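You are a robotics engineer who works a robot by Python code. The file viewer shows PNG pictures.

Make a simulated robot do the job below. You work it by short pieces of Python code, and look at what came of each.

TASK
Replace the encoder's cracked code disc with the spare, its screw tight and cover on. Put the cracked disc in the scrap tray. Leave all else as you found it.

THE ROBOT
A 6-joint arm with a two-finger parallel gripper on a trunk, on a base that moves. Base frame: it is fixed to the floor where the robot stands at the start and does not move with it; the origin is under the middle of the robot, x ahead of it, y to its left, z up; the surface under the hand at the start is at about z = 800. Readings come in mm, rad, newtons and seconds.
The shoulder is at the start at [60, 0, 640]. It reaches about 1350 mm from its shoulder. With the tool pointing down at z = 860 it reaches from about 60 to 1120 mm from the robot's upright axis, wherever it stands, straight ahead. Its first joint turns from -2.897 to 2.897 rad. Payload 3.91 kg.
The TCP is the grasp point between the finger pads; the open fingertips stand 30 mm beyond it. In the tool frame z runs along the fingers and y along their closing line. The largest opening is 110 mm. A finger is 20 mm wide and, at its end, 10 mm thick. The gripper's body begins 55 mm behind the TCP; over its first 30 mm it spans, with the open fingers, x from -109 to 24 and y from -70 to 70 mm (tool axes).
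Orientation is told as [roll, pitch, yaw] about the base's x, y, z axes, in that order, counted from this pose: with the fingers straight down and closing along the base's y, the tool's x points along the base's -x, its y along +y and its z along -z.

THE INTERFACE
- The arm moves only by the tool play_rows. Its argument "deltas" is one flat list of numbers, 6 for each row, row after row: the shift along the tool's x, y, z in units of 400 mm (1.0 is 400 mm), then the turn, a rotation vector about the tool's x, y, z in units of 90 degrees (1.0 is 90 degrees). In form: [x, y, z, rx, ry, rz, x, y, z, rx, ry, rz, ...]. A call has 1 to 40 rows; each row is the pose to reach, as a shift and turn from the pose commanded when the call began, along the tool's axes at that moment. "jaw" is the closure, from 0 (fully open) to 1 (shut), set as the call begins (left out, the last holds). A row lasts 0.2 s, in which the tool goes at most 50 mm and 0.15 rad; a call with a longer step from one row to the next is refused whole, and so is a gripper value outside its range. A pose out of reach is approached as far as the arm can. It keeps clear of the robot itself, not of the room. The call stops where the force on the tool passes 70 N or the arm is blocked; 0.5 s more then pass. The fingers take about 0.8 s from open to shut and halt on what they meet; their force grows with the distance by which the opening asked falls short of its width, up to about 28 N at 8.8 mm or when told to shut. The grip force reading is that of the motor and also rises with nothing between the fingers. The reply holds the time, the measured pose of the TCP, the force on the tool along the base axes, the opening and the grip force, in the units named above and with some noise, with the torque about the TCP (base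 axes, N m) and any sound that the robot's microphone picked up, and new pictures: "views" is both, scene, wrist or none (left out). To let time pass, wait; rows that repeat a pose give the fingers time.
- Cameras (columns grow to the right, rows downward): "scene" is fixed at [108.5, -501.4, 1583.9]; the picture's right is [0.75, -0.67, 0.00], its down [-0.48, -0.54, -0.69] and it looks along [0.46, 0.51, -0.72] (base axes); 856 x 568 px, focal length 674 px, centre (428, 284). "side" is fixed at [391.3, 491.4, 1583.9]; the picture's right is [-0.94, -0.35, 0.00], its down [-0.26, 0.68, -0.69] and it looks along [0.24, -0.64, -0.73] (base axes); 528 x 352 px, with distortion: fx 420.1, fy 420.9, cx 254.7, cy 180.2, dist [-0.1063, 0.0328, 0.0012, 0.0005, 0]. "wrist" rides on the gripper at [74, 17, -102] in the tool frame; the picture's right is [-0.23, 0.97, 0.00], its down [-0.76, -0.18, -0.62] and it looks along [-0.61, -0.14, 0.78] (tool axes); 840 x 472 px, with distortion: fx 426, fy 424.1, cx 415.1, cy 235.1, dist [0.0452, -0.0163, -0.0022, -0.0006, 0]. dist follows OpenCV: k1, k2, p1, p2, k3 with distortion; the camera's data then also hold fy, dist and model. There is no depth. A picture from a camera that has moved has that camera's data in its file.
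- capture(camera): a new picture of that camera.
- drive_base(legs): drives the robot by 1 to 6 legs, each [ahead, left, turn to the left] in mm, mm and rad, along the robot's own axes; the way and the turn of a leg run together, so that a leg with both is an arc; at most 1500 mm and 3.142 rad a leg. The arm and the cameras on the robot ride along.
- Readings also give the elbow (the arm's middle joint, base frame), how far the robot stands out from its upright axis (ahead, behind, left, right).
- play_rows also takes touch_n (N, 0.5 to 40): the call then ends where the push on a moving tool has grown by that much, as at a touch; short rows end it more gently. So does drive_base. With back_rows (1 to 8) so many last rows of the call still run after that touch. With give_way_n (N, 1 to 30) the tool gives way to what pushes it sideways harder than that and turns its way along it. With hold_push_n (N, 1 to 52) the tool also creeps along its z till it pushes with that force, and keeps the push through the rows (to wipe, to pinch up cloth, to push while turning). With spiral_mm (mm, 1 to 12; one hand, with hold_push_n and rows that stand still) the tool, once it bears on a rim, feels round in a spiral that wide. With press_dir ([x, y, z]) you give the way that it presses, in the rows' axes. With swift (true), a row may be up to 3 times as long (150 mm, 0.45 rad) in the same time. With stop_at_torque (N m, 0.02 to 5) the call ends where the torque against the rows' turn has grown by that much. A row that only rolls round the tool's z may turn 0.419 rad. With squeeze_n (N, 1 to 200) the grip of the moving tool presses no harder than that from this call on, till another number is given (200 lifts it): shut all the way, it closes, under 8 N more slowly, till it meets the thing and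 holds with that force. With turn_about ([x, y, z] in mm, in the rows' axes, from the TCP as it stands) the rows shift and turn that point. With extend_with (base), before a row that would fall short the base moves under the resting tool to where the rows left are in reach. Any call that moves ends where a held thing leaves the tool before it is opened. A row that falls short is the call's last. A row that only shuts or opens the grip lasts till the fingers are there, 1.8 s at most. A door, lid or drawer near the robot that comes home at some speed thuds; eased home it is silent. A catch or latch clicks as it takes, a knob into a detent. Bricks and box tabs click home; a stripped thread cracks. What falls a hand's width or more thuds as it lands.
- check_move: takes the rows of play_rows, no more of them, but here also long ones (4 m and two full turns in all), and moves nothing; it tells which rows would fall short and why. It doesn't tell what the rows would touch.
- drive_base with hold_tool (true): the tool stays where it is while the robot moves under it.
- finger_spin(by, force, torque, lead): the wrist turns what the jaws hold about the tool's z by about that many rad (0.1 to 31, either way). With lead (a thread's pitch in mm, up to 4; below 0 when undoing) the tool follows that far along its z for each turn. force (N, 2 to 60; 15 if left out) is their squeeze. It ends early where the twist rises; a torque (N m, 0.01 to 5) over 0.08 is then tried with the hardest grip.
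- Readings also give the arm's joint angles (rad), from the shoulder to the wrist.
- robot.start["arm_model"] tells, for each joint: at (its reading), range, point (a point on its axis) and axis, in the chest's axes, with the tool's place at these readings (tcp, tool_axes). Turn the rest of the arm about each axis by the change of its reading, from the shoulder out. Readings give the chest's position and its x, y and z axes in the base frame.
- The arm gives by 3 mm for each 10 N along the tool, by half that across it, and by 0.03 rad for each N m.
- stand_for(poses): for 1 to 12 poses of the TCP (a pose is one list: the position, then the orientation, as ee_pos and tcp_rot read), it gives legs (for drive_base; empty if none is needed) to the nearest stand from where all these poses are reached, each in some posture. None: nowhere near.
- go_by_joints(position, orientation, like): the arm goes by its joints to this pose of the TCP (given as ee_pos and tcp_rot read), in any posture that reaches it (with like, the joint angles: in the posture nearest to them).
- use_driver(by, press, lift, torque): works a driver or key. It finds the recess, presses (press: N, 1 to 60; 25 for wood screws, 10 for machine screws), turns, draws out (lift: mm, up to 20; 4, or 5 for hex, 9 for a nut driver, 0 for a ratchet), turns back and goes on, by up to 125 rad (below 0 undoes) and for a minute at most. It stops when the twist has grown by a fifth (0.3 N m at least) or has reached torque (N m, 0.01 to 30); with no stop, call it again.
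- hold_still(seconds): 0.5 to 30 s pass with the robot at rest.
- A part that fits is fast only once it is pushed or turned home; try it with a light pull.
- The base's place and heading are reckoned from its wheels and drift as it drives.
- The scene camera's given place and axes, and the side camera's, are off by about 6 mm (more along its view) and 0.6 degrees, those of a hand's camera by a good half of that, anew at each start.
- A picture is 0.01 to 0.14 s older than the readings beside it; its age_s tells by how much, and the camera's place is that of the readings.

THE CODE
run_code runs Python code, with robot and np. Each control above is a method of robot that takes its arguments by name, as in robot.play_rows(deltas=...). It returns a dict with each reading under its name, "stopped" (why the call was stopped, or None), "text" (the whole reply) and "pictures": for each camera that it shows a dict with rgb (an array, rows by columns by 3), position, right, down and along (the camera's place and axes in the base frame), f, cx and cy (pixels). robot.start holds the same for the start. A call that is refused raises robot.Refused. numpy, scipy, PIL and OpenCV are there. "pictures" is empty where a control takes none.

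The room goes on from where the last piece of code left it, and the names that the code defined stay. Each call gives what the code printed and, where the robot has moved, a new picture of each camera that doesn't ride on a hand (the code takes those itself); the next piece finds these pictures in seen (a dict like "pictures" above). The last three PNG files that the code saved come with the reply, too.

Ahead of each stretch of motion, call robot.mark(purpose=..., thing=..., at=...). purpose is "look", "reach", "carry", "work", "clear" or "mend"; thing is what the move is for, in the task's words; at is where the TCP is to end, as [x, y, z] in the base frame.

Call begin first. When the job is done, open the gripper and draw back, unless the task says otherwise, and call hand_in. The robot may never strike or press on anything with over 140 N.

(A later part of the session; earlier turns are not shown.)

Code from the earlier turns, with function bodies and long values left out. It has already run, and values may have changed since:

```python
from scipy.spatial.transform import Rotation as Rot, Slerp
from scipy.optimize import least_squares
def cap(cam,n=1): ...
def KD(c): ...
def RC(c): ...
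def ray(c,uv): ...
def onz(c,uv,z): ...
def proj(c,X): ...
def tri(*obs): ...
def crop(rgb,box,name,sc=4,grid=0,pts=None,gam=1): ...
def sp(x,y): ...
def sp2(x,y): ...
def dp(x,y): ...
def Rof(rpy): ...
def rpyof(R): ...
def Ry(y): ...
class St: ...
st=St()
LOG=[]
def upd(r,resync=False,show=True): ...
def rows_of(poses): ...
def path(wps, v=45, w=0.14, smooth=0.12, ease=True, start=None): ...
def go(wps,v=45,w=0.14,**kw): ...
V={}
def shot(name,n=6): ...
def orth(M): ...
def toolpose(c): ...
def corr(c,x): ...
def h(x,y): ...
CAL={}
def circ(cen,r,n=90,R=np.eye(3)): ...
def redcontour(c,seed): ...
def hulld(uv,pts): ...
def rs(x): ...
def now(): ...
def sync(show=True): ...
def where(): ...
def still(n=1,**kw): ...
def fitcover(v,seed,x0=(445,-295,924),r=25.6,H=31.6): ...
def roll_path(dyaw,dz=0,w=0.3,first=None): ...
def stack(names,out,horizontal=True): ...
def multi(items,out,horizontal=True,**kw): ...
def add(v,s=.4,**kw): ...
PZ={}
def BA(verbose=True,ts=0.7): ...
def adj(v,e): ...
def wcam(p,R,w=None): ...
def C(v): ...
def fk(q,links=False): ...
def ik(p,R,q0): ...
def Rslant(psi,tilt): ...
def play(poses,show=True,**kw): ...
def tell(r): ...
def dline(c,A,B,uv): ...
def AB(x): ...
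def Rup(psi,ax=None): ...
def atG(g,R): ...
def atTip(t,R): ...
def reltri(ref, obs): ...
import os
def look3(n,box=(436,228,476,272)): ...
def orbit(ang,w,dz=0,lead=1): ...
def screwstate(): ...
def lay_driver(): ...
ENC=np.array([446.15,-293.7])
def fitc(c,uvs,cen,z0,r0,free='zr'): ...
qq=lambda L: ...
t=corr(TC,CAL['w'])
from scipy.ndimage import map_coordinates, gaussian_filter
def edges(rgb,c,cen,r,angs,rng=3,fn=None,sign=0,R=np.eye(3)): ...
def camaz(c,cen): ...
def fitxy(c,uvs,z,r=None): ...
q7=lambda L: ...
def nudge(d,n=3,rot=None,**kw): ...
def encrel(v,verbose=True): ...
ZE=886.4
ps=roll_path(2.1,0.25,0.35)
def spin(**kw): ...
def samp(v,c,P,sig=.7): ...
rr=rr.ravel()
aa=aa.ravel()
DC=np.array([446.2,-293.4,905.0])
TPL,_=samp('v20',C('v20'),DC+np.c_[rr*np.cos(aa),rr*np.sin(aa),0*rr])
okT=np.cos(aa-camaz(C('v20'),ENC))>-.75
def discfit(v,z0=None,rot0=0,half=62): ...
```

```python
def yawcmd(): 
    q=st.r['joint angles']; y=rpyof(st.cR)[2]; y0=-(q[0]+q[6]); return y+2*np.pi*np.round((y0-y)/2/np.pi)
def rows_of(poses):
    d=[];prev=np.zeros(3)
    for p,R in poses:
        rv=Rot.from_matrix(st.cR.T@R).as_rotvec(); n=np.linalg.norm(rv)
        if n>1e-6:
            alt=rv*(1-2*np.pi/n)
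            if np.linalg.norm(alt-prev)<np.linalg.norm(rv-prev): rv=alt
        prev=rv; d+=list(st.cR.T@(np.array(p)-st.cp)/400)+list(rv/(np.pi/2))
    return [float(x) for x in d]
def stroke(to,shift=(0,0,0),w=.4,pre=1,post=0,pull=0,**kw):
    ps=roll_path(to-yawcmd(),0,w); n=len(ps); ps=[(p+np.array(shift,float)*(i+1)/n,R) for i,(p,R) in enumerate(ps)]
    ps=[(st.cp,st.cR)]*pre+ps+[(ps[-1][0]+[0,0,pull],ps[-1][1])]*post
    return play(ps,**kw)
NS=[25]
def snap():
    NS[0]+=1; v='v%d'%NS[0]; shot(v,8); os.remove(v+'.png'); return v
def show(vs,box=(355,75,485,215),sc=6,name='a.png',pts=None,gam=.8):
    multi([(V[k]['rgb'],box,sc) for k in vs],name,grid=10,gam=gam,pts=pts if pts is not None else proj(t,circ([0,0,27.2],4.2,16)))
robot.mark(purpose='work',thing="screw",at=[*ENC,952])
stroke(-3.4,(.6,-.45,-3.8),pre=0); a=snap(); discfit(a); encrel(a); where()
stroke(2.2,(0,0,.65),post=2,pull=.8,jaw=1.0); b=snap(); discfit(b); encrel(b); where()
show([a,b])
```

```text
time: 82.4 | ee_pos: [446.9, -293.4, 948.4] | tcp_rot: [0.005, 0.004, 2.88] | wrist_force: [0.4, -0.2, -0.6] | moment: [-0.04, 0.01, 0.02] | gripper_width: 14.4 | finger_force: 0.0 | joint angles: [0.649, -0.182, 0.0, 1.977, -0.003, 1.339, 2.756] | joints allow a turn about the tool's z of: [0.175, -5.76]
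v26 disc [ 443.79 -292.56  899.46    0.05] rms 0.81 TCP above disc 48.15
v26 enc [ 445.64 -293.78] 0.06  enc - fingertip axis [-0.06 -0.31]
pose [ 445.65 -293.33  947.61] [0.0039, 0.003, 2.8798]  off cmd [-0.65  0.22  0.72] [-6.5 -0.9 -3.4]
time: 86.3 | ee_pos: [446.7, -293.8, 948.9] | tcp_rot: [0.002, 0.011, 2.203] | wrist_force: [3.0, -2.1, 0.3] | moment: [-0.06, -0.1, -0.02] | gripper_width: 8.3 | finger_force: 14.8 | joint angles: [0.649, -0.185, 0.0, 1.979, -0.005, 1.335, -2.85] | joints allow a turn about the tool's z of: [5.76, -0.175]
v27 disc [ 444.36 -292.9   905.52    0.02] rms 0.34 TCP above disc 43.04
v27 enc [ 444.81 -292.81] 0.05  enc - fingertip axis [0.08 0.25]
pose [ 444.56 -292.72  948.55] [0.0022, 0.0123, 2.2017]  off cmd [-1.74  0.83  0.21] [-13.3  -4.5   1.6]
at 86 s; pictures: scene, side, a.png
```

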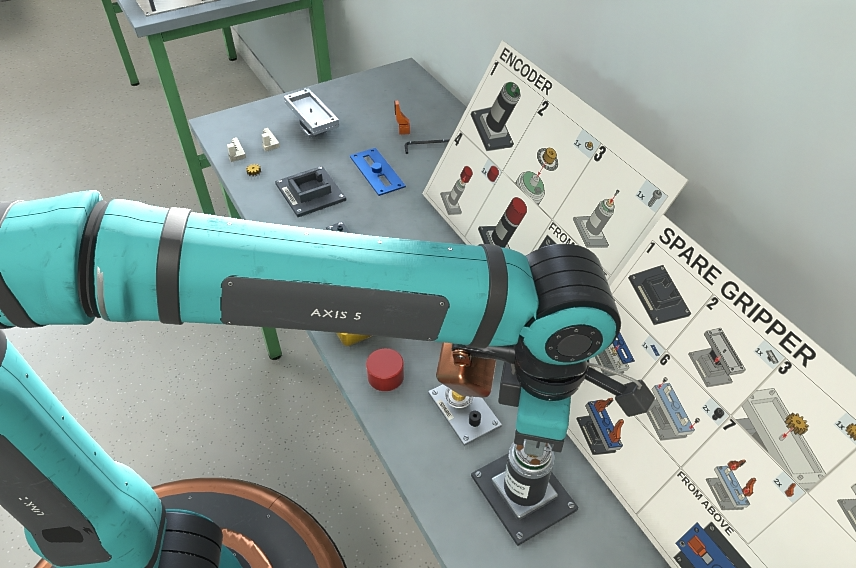

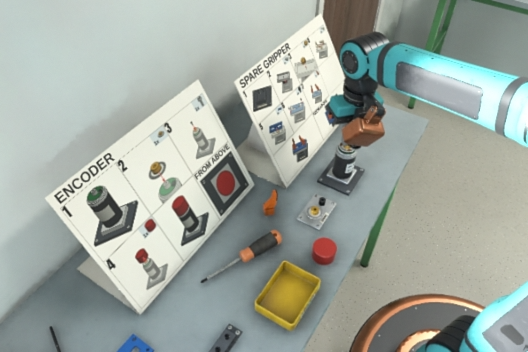

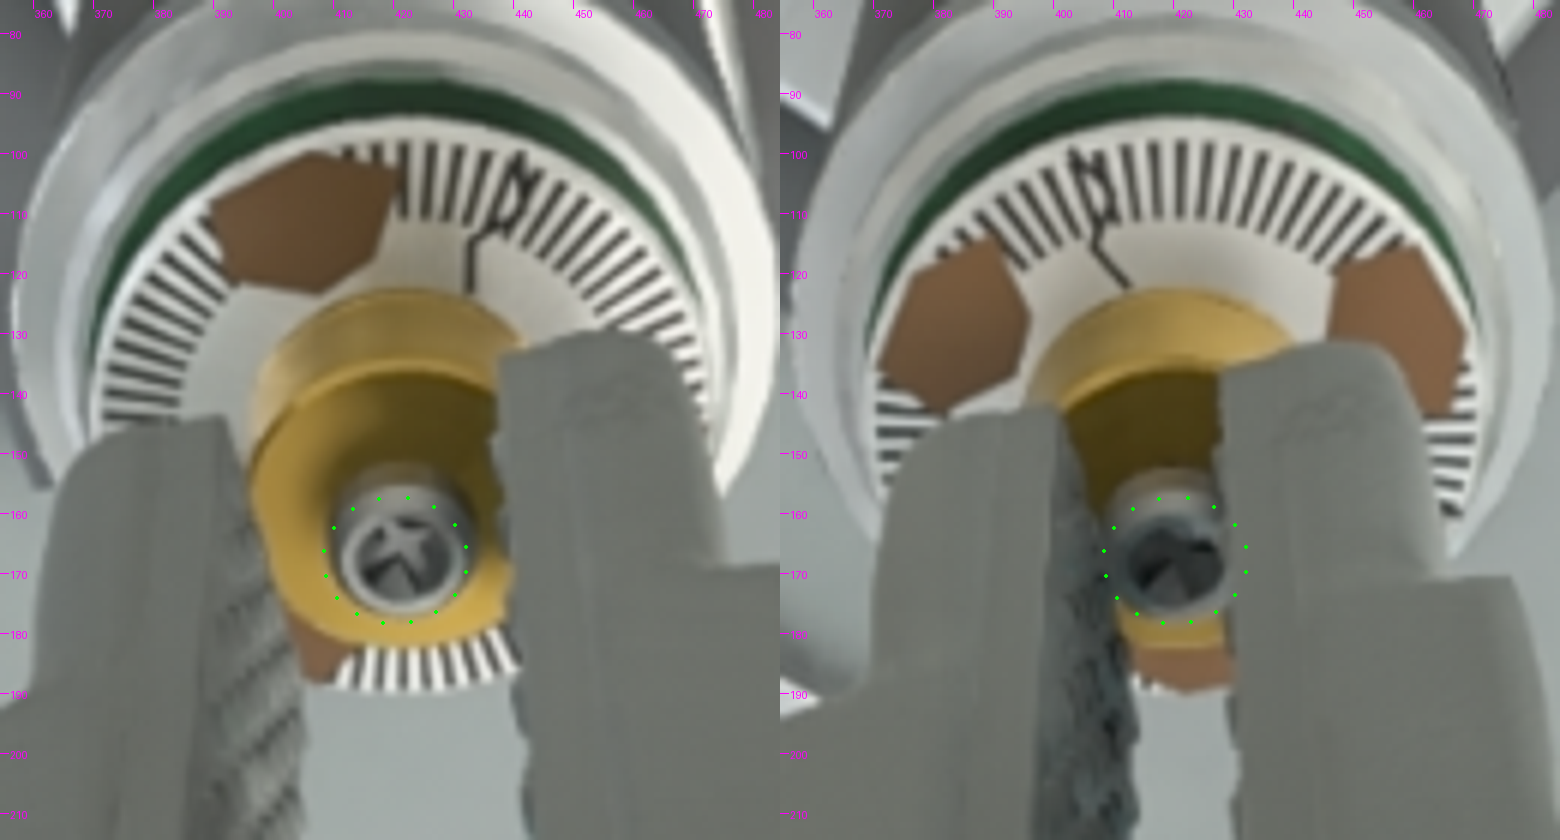

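```python
def undo_stroke(fix=(0,0),back=0,rot=None,pull=1.3):
    if rot is not None:
        # fold a small tilt correction into the return stroke
        pass
    ps=roll_path(-3.4-yawcmd(),0,.4); n=len(ps); sh=np.array([*fix,-back]); rv=np.zeros(3) if rot is None else np.array(rot)
    ps=[(st.cp,st.cR)]+[(p+sh*min(1,(i+1)/5),Rot.from_rotvec(rv*(i+1)/n).as_matrix()@R) for i,(p,R) in enumerate(ps)]
    play(ps,jaw=1-16/110,show=False); a=snap(); encrel(a)
    r=stroke(2.2,(0,0,.62),post=3,pull=pull,jaw=1.0); b=snap(); discfit(b); encrel(b); where(); return a,b,r
a,b1,r=undo_stroke((.35,-.25),.8,[.004,.002,0])
f=np.array(r.get('mean force',r['wrist_force']))
b2=b1
if f[2]<-1: a,b2,r=undo_stroke(f[:2]*.08,1.3)
show([b1,b2])
```

```text
v28 enc [ 445.84 -293.36] 0.04  enc - fingertip axis [-0.33 -0.23]
time: 94.8 | ee_pos: [445.8, -294.3, 948.9] | tcp_rot: [0.007, 0.001, 2.199] | wrist_force: [-2.3, 0.6, -5.4] | mean force: [-1.88, -0.18, -4.49] | moment: [0.0, 0.03, -0.01] | gripper_width: 8.0 | finger_force: 18.9 | joint angles: [0.651, -0.18, 0.0, 1.974, -0.002, 1.346, -2.848] | joints allow a turn about the tool's z of: [5.76, -0.175]
v29 disc [ 445.59 -292.79  903.81    0.02] rms 0.34 TCP above disc 43.24
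v29 enc [ 446.   -293.25] 0.06  enc - fingertip axis [-0.09 -0.12]
pose [ 446.2  -293.11  947.04] [0.0033, -0.0013, 2.1967]  off cmd [-0.45  0.69 -2.42] [-6.8  2.5 -3.3]
v30 enc [ 446.56 -293.63] 0.13  enc - fingertip axis [0.06 0.98]
time: 104.3 | ee_pos: [446.2, -292.4, 949.9] | tcp_rot: [0.006, 0.005, 2.199] | wrist_force: [0.3, 0.1, 0.2] | mean force: [-0.1, -0.27, 0.18] | moment: [0.0, -0.02, -0.01] | gripper_width: 7.9 | finger_force: 19.5 | joint angles: [0.648, -0.182, 0.0, 1.972, -0.007, 1.346, -2.847] | joints allow a turn about the tool's z of: [5.76, -0.175]
v31 disc [ 446.23 -293.34  906.12    0.02] rms 0.31 TCP above disc 44.8
v31 enc [ 446.24 -293.19] 0.09  enc - fingertip axis [-0.77  0.31]
pose [ 447.12 -293.3   950.92] [0.0067, 0.0035, 2.1993]  off cmd [0.62 0.52 0.84] [-12.8   2.4  -0.7]
at 104 s; pictures: scene, side, a.png
```

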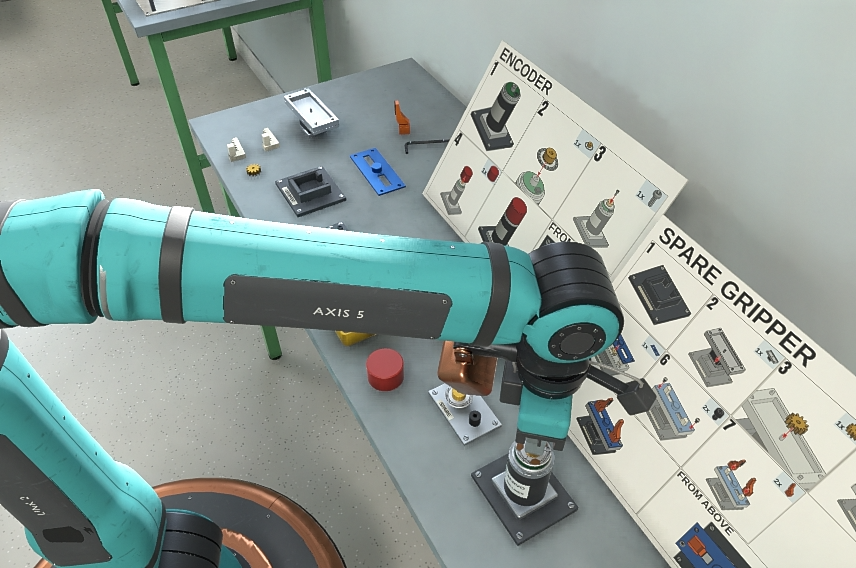

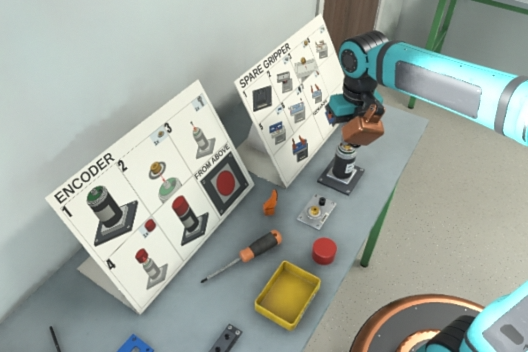

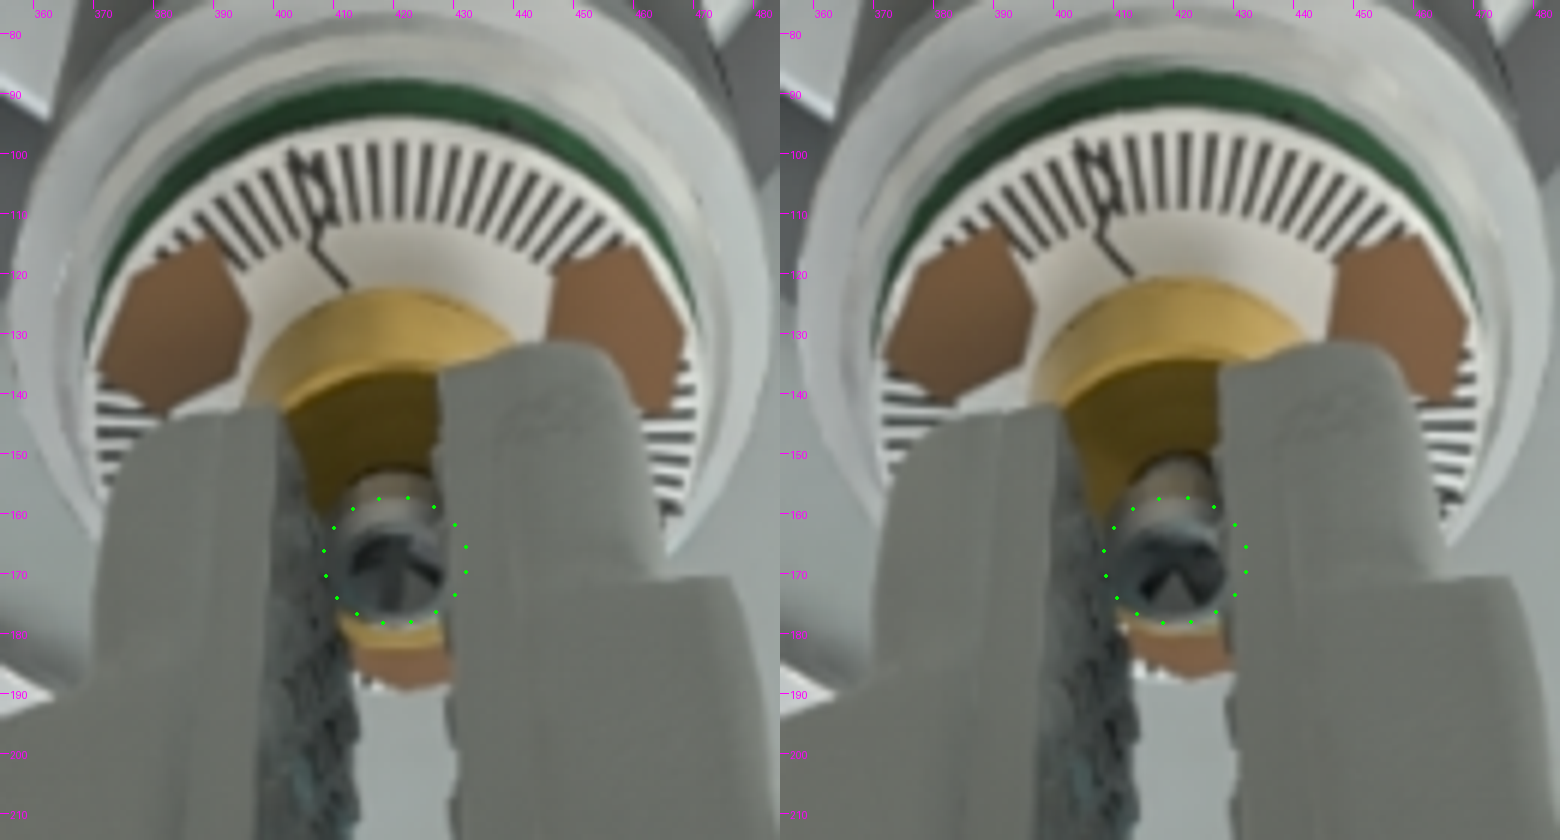

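```python
SCREW_FREE=(st.cp.copy(),st.cR.copy()); print(st.cp,rpyof(st.cR))
POST=CAL['X']['post'].copy(); HUB=CAL['X']['hub'].copy()
robot.mark(purpose='carry',thing="screw",at=[POST[0],POST[1],850])
r=play([(st.cp+[0,0,z],st.cR) for z in(2,5,9,13,18,23)],touch_n=3); a=snap(); where()
if not r['stopped']:
    # the hand leans by about 7 mrad against my command frame: take that into the frame
    st.cR=Rot.from_rotvec([-.006,.001,0]).as_matrix()@st.cR
    go([([455,-245,972],Ry(1.2)),([POST[0],POST[1]-3,940],Ry(.35)),([POST[0],POST[1],872],Ry(.1))]); where(); b=snap()
    V['S'+b]=cap('scene',10); V['D'+b]=cap('side',10)
    show([a,b]); multi([(V['S'+b]['rgb'],(450,370,510,435),12),(V['D'+b]['rgb'],(305,175,340,215),20)],'b.png',grid=10)
    print(a,b)
```

```text
[ 446.499 -293.815  950.085] [-0.003 -0.005  2.2  ]
time: 106.0 | ee_pos: [446.7, -292.3, 974.3] | tcp_rot: [0.006, 0.003, 2.199] | wrist_force: [0.0, 0.2, 0.4] | moment: [0.0, 0.04, 0.0] | gripper_width: 7.9 | finger_force: 19.4 | joint angles: [0.648, -0.185, 0.0, 1.934, -0.007, 1.389, -2.845] | joints allow a turn about the tool's z of: [5.76, -0.175]
pose [ 446.66 -293.12  973.41] [0.0055, 0.0041, 2.1979]  off cmd [0.16 0.69 0.32] [-12.5   1.   -2.1]
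time: 109.7 | ee_pos: [471.1, -185.2, 872.4] | tcp_rot: [-0.003, -0.001, 0.099] | wrist_force: [0.3, -0.7, -0.5] | moment: [-0.01, 0.0, 0.0] | gripper_width: 7.9 | finger_force: 19.3 | joint angles: [0.421, -0.213, 0.0, 2.147, -0.002, 1.203, -0.52] | joints allow a turn about the tool's z of: [3.491, -2.443]
pose [ 471.52 -184.17  871.69] [-0.0036, -0.0017, 0.1006]  off cmd [ 1.66 -1.43 -0.31] [-3.4 -2.   0.6]
v32 v33
at 110 s; pictures: scene, side, a.png, b.png
```

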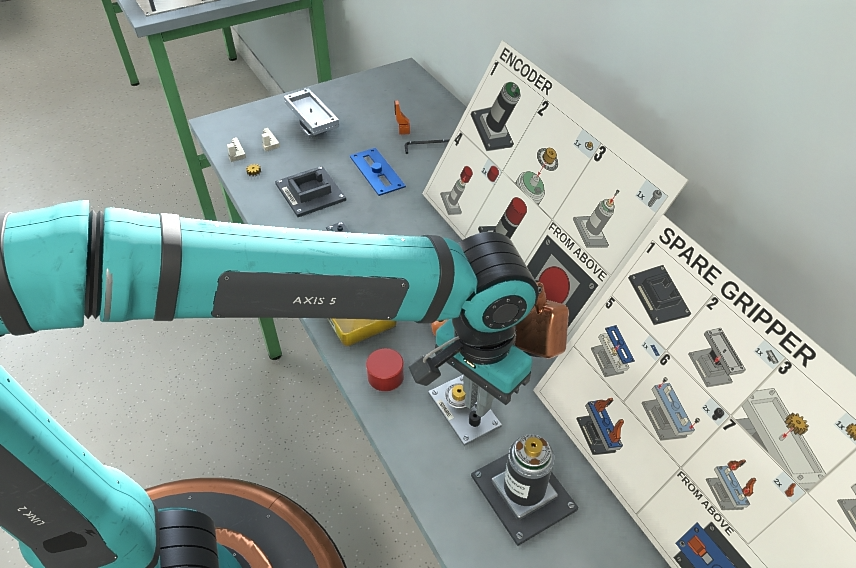

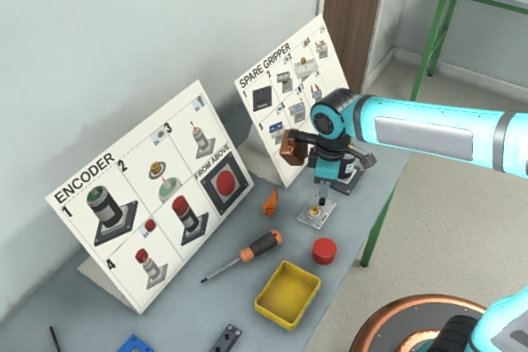

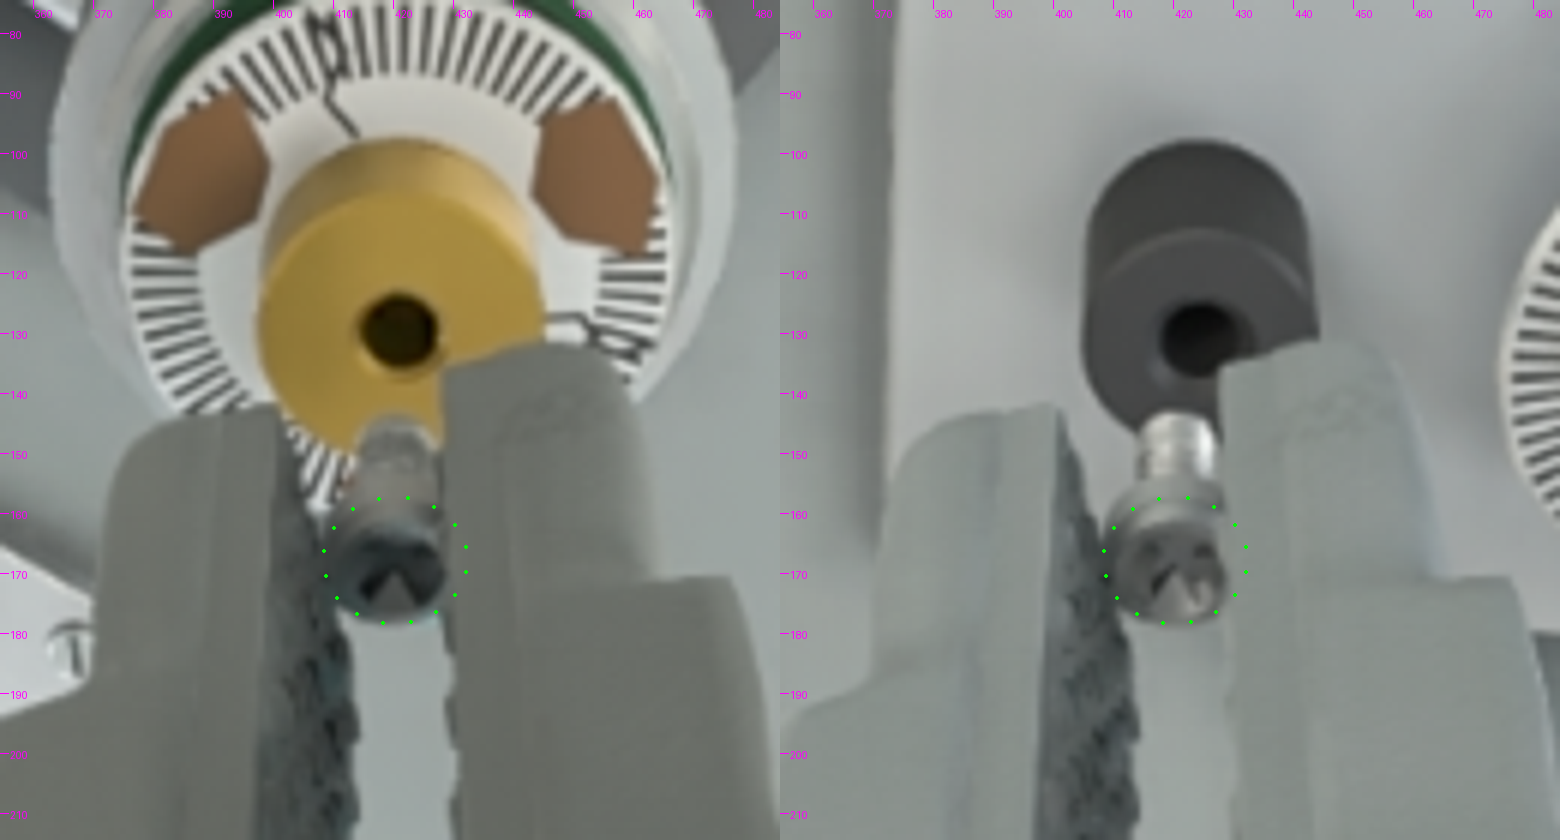

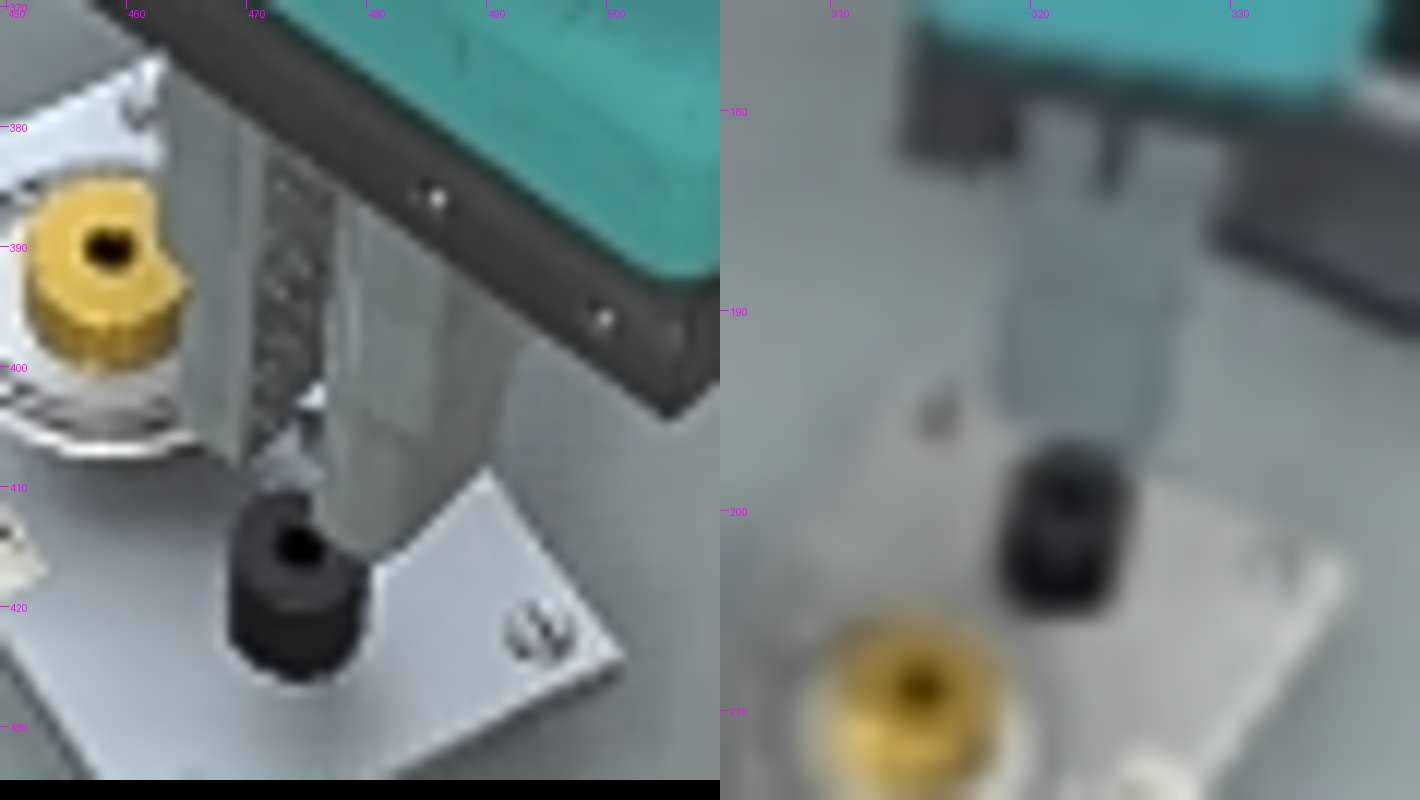

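```python
def fitcirc(v,cen,r,angs,fn=None,sign=0,rng=3,fixr=False,it=3):
    c=C(v); cen=np.array(cen,float); an=camaz(c,cen)+np.deg2rad(angs)
    for i in range(it):
        e=edges(V[v]['rgb'],c,cen,r,an,rng=rng if i==0 else 2,fn=fn,sign=sign)
        P=np.array([onz(c,u,cen[2]) for u in e])[:,:2]
        s=least_squares(lambda x:np.linalg.norm(P-x[:2],axis=1)-(r if fixr else x[2]),[cen[0],cen[1],r],loss='soft_l1',f_scale=.05); cen[:2]=s.x[:2]; r=s.x[2]
    return cen,r,np.median(np.abs(s.fun)),e
def intool(v,P): p,R=adj(v,PZ.get(v,np.zeros(6))); return R.T@(np.array(P)-p)
c=C('v33'); g=onz(c,(424.7,131.5),818.1)
cen,r_,q_,e=fitcirc('v33',g,8,np.r_[80:135:4,-92:-80:3],sign=1); print(cen,r_,q_,intool('v33',cen))
cen2,r2,q2,e2=fitcirc('v33',onz(c,(424.3,131),817.1),2.7,np.arange(0,360,15),sign=1); print(cen2,r2,q2,intool('v33',cen2))
discfit('v32',half=100); c=C('v32')
cen3,r3,q3,e3=fitcirc('v32',onz(c,(421,129.5),915.2),2.7,np.arange(0,360,15),sign=1); print(cen3,r3,q3,intool('v32',cen3))
for z in(38,40,42,44): print(z,onz(t,(420.5,142.7),z))
for z in(28,29,30): print(z,onz(t,(420.2,153.5),z), onz(t,(419.8,178.7),z-3))
crop(V['v33']['rgb'],(395,105,455,185),'a.png',13,10,pts=np.r_[e,e2],gam=.7)
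```

```text
[ 470.512 -182.353  818.1  ] 7.917844672147158 0.0009989058750599078 [ 0.908  2.103 53.58 ]
[ 470.78  -182.268  817.1  ] 2.7243300319798767 0.04545218361027592 [ 0.635  2.164 54.58 ]
v32 disc [ 445.69 -293.44  905.8     0.01] rms 0.3 TCP above disc 67.61
[ 446.062 -293.754  915.2  ] 2.668837232542872 0.04521661346229067 [-0.074  0.533 58.209]
38 [ 4.225  1.076 38.   ]
40 [ 3.251  0.876 40.   ]
42 [ 2.276  0.675 42.   ]
44 [ 1.301  0.474 44.   ]
28 [ 5.158  1.096 28.   ] [-2.874 -0.864 25.   ]
29 [ 4.641  0.988 29.   ] [-3.465 -0.989 26.   ]
30 [ 4.124  0.881 30.   ] [-4.056 -1.114 27.   ]
at 110 s; pictures: a.png
```

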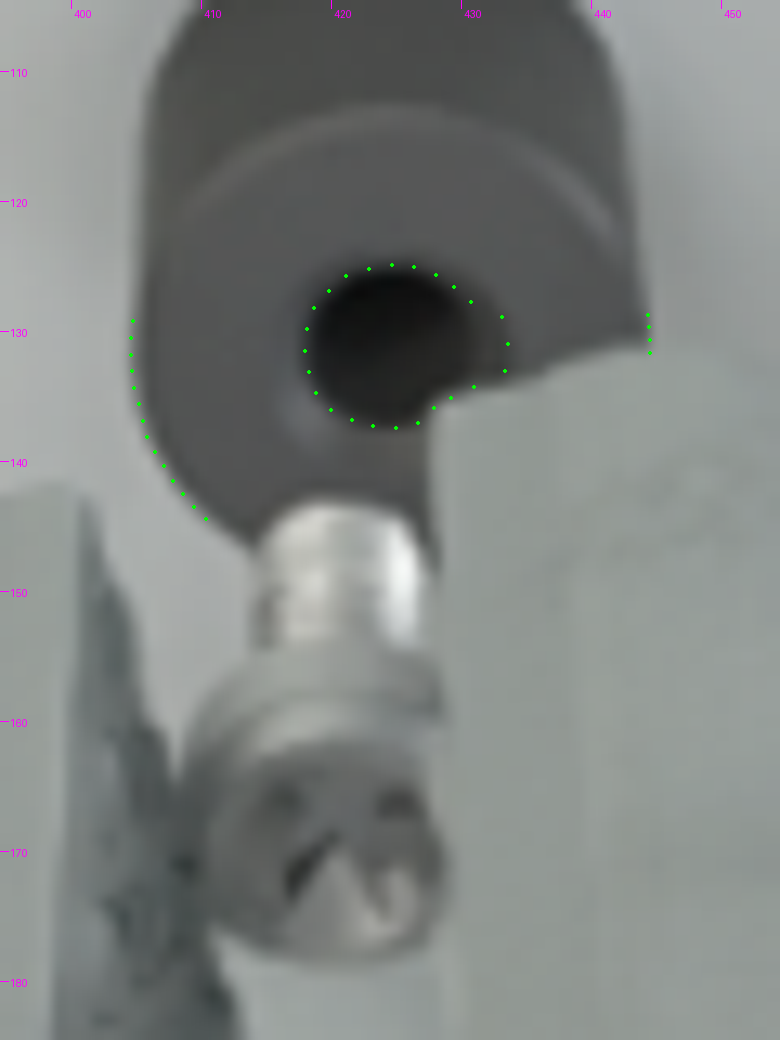

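```python
def postrel(v,zt=41.5):
    p,R=adj(v,np.zeros(6)); c=C(v); best=None
    # the post's foot stands out against the bright plate
    for dx in(-1,0,1):
      for dy in(-1,0,1):
        o=fitcirc(v,[470.3+dx,-182.5+dy,802.3],7.95,np.arange(-75,76,5),sign=1,fixr=True)
        if best is None or o[2]<best[2]: best=o
    d=best[0][:2]-(p+R[:,2]*zt)[:2]; print(v,'post foot',best[0].round(2),round(best[2],3),'post - tip',d.round(2)); return d
postrel('v33')
go([(st.cp+[-.8,1.7,-10],st.cR)],v=6); where(); a=snap(); postrel(a); show(['v33',a])
```

```text
v33 post foot [ 470.92 -182.39  802.3 ] 0.004 post - tip [-0.69  1.93]
time: 110.7 | ee_pos: [468.5, -181.2, 861.1] | tcp_rot: [-0.006, -0.003, 0.103] | wrist_force: [0.3, -0.1, 0.1] | moment: [0.0, -0.03, 0.01] | gripper_width: 7.9 | finger_force: 19.7 | joint angles: [0.417, -0.215, 0.0, 2.166, -0.002, 1.183, -0.52] | joints allow a turn about the tool's z of: [3.491, -2.443]
pose [ 469.77 -182.14  862.  ] [-0.0052, -0.0027, 0.103]  off cmd [ 0.7 -1.1 -0. ] [-4.9 -3.3  3. ]
v34 post foot [ 471.54 -182.85  802.3 ] 0.002 post - tip [ 1.64 -0.51]
at 111 s; pictures: scene, side, a.png
```

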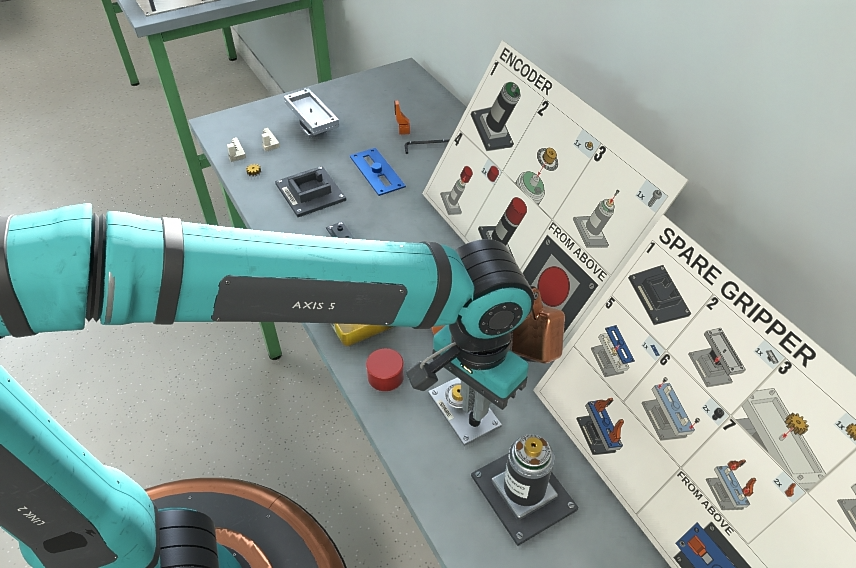

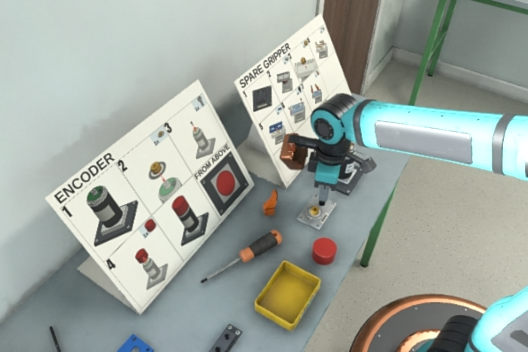

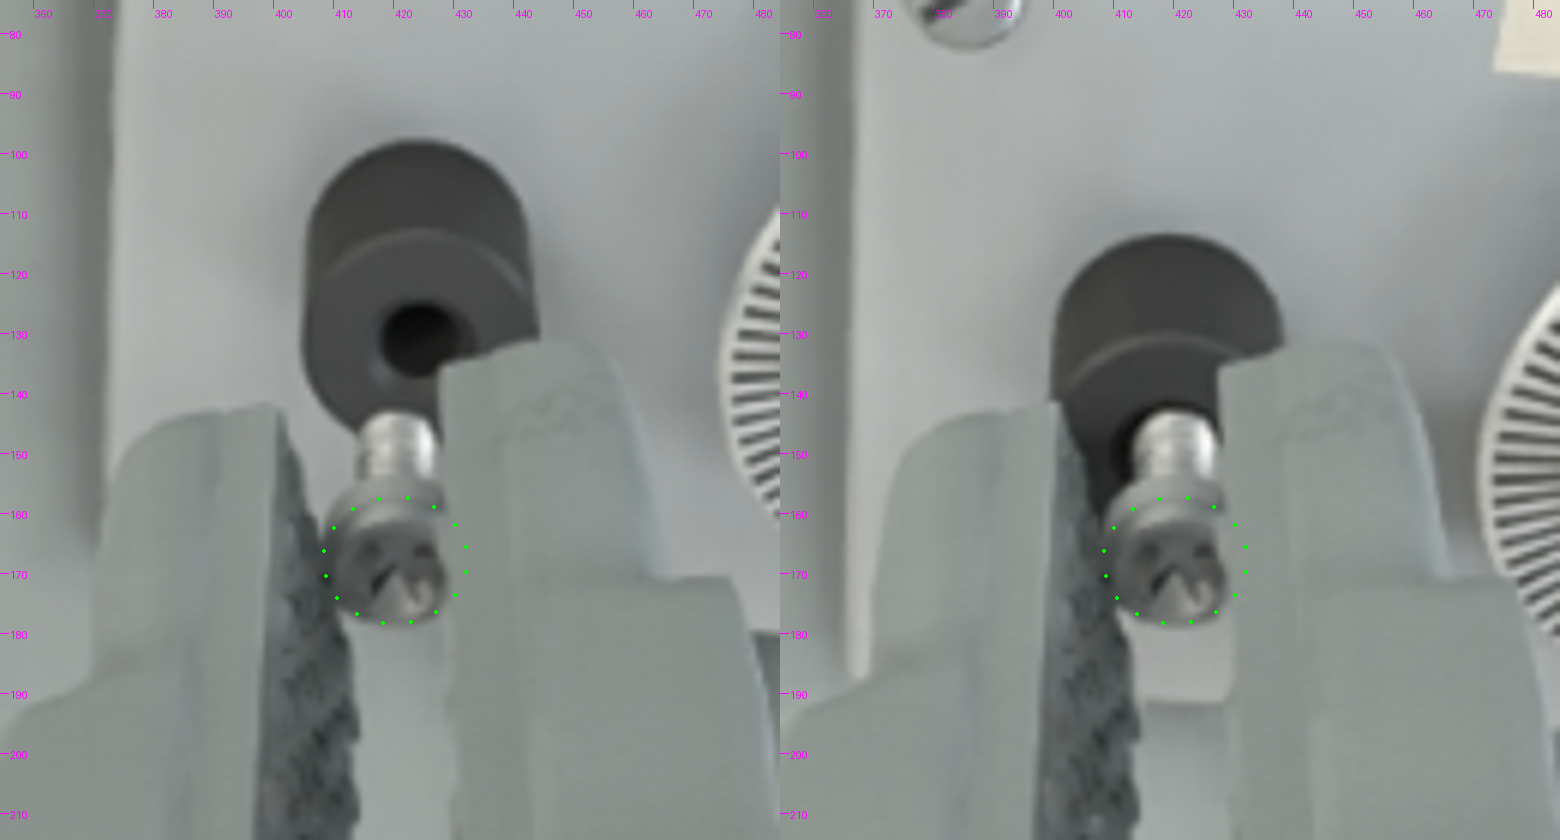

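```python
b=st.cp+[.9,-.4,0]
r=play([(b-[0,0,z],st.cR) for z in(.5,1.5,3,5,7.5,10,12,13,14,15,16)],touch_n=3); where(); a=snap(); postrel(a); show(['v34',a])
```

```text
time: 113.0 | ee_pos: [470.0, -181.7, 850.7] | tcp_rot: [-0.006, -0.001, 0.103] | wrist_force: [-1.3, -1.4, 1.2] | moment: [-0.01, 0.02, 0.05] | gripper_width: 7.9 | finger_force: 19.1 | joint angles: [0.415, -0.206, 0.0, 2.18, -0.003, 1.161, -0.518] | joints allow a turn about the tool's z of: [3.491, -2.443] | stopped in row 9: the force on the tool changed by as much as was asked; the commanded pose now lies on the row's line, as far along as the tool got
pose [ 470.14 -182.39  849.9 ] [-0.0055, -0.0027, 0.1001]  off cmd [ 0.18 -0.95  0.  ] [-5.2 -3.3  0.1]
v35 post foot [ 470.49 -183.05  802.3 ] 0.011 post - tip [ 0.21 -0.44]
at 113 s; pictures: scene, side, a.png
```

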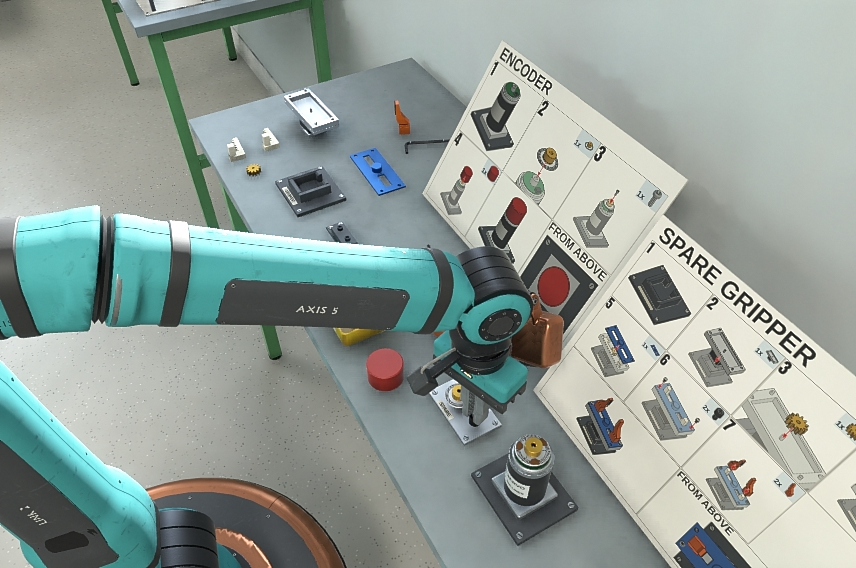

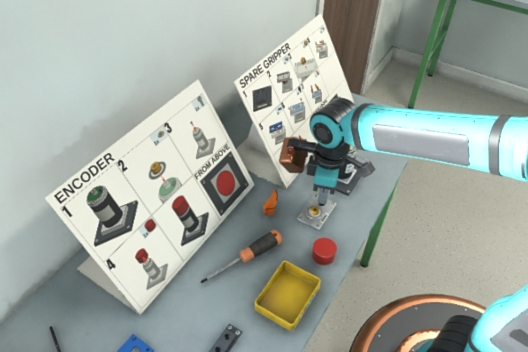

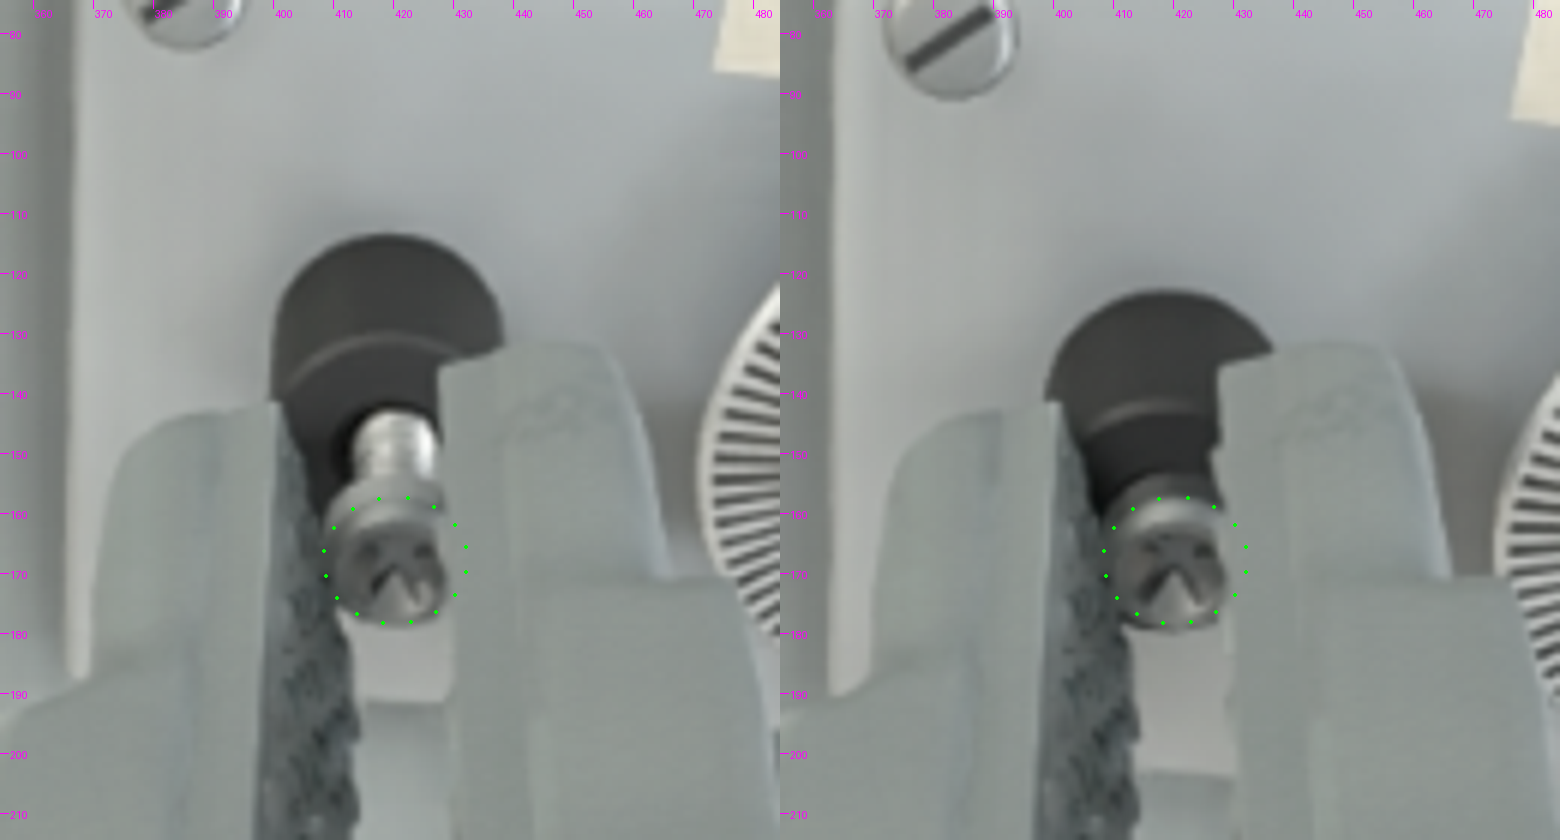

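```python
SCREW_PARK=(st.cp.copy(),st.cR.copy())
robot.mark(purpose='clear',thing="screw",at=[float(x) for x in st.cp+[0,0,60]])
still(1,jaw=1-29/110); a=snap(); SP0=a
robot.mark(purpose='reach',thing="cracked disc",at=[*ENC,939.5])
go([(st.cp+[0,0,95],st.cR),([455,-250,972],Ry(.1)),([ENC[0]-.3,ENC[1]+1.5,966],Ry(.1)),([ENC[0]-.3,ENC[1]+.7,953],Ry(.1))],v=40); where(); b=snap(); discfit(b); encrel(b); show([a,b])
```

```text
time: 113.5 | ee_pos: [470.1, -181.3, 850.6] | tcp_rot: [-0.006, -0.001, 0.103] | wrist_force: [0.4, 0.2, 0.2] | mean force: [-0.34, -0.18, -0.01] | moment: [0.04, 0.0, -0.02] | gripper_width: 28.6 | finger_force: 0.0 | joint angles: [0.415, -0.206, 0.0, 2.18, -0.003, 1.162, -0.517] | joints allow a turn about the tool's z of: [3.491, -2.443]
time: 115.4 | ee_pos: [446.8, -292.1, 953.1] | tcp_rot: [-0.002, -0.003, 0.102] | wrist_force: [0.5, 0.4, -1.0] | moment: [0.0, -0.04, 0.02] | gripper_width: 28.6 | finger_force: 0.1 | joint angles: [0.648, -0.183, 0.0, 1.967, 0.0, 1.353, -0.75] | joints allow a turn about the tool's z of: [3.665, -2.269]
pose [ 447.88 -292.7   952.23] [-0.0038, -0.0022, 0.1018]  off cmd [ 2.03  0.3  -0.77] [-3.6 -2.6  1.8]
v37 disc [ 446.42 -294.19  903.85    0.01] rms 0.11 TCP above disc 48.38
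v37 enc [ 446.55 -294.45] 0.11  enc - fingertip axis [-1.41 -1.65]
at 115 s; pictures: scene, side, a.png
```

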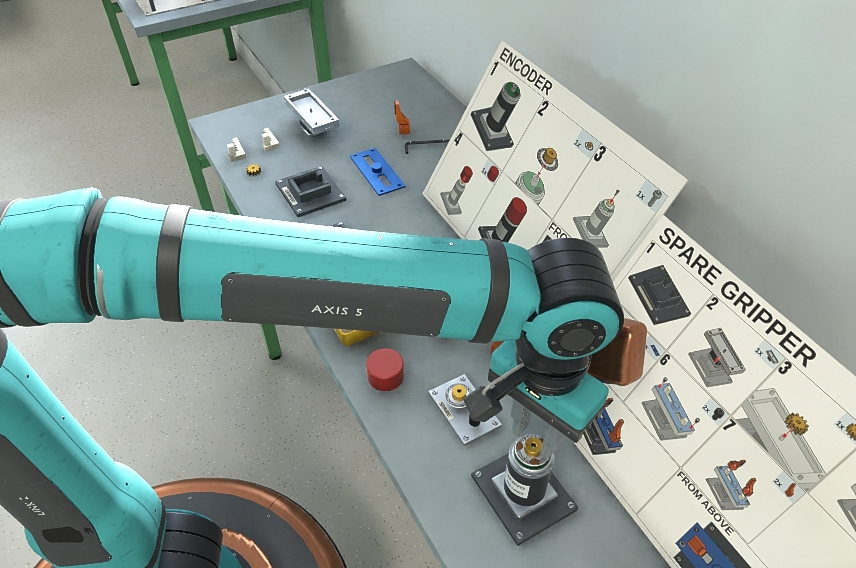

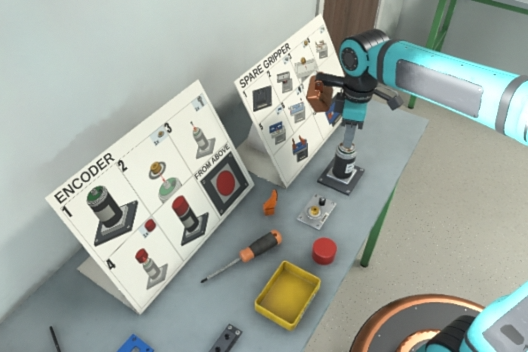

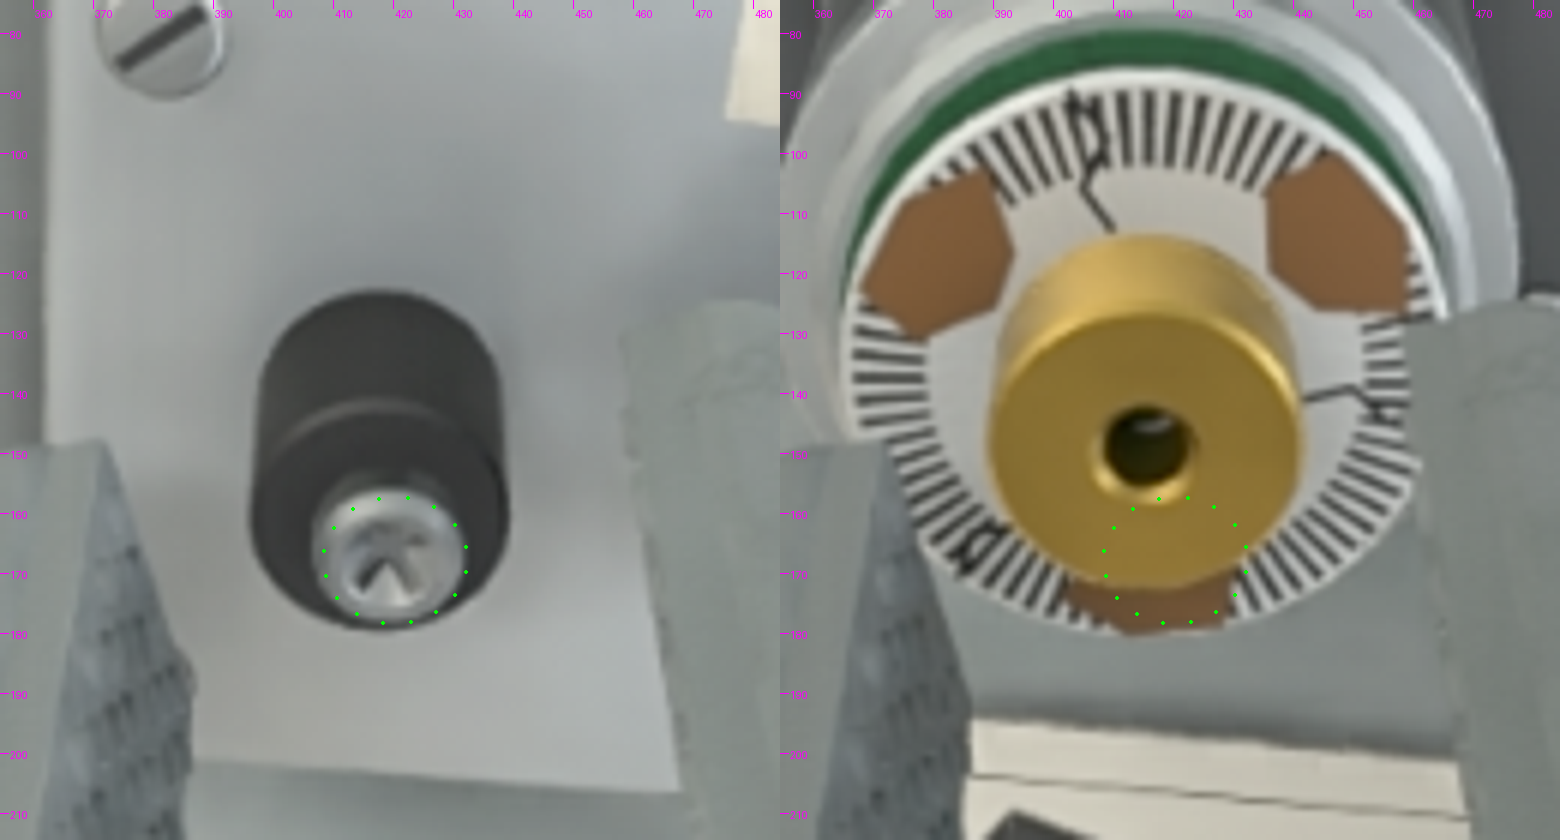

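```python
go([(st.cp+[-.9,-1.3,-14.0],st.cR)],v=6); a=snap(); encrel(a); where()
still(3,jaw=1.0,squeeze_n=15); b=snap(); DISC_SEATED=b; discfit(b,half=40); encrel(b); DISC_CMD=(st.cp.copy(),st.cR.copy())
robot.mark(purpose='carry',thing="cracked disc",at=[474,85,845])
r=play([(st.cp+[0,0,z],st.cR) for z in(1.5,3.5,6,9,13,18,23,28)],touch_n=14); where(); c_=snap(); show([b,c_],box=(350,45,490,215),sc=5); print(b,c_,DISC_CMD[0])
```

```text
time: 116.4 | ee_pos: [445.2, -294.6, 941.5] | tcp_rot: [-0.003, -0.003, 0.102] | wrist_force: [-1.2, -0.7, -1.0] | moment: [-0.05, 0.0, -0.01] | gripper_width: 28.6 | finger_force: 0.0 | joint angles: [0.653, -0.18, 0.0, 1.99, -0.002, 1.326, -0.754] | joints allow a turn about the tool's z of: [3.665, -2.269]
v38 enc [ 445.81 -293.44] 0.06  enc - fingertip axis [0.6  0.47]
pose [ 445.15 -293.81  940.9 ] [-0.0036, -0.0018, 0.1027]  off cmd [0.2  0.49 1.9 ] [-3.4 -2.1  2.7]
time: 117.6 | ee_pos: [445.0, -294.4, 941.3] | tcp_rot: [0.0, -0.001, 0.096] | wrist_force: [0.7, 0.7, 0.2] | mean force: [0.72, 0.2, 0.19] | moment: [-0.01, 0.0, -0.01] | gripper_width: 19.1 | finger_force: 13.5 | joint angles: [0.653, -0.18, 0.0, 1.988, 0.0, 1.33, -0.747] | joints allow a turn about the tool's z of: [3.665, -2.269]
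v39 disc [ 446.2  -295.02  905.43    0.02] rms 0.17 TCP above disc 35.27
v39 enc [ 446.75 -294.88] 0.07  enc - fingertip axis [0.93 0.42]
time: 119.6 | ee_pos: [445.1, -294.2, 968.7] | tcp_rot: [0.0, -0.001, 0.096] | wrist_force: [-0.3, 0.0, -0.8] | moment: [0.01, 0.05, 0.03] | gripper_width: 19.1 | finger_force: 13.3 | joint angles: [0.653, -0.185, 0.0, 1.944, 0.0, 1.381, -0.747] | joints allow a turn about the tool's z of: [3.665, -2.269]
pose [ 445.85 -293.52  968.79] [-0.0026, -0.0006, 0.0961]  off cmd [0.9  0.78 1.79] [-2.5 -0.8 -3.9]
v39 v40 [ 444.95 -294.3   939.  ]
at 120 s; pictures: scene, side, a.png
```

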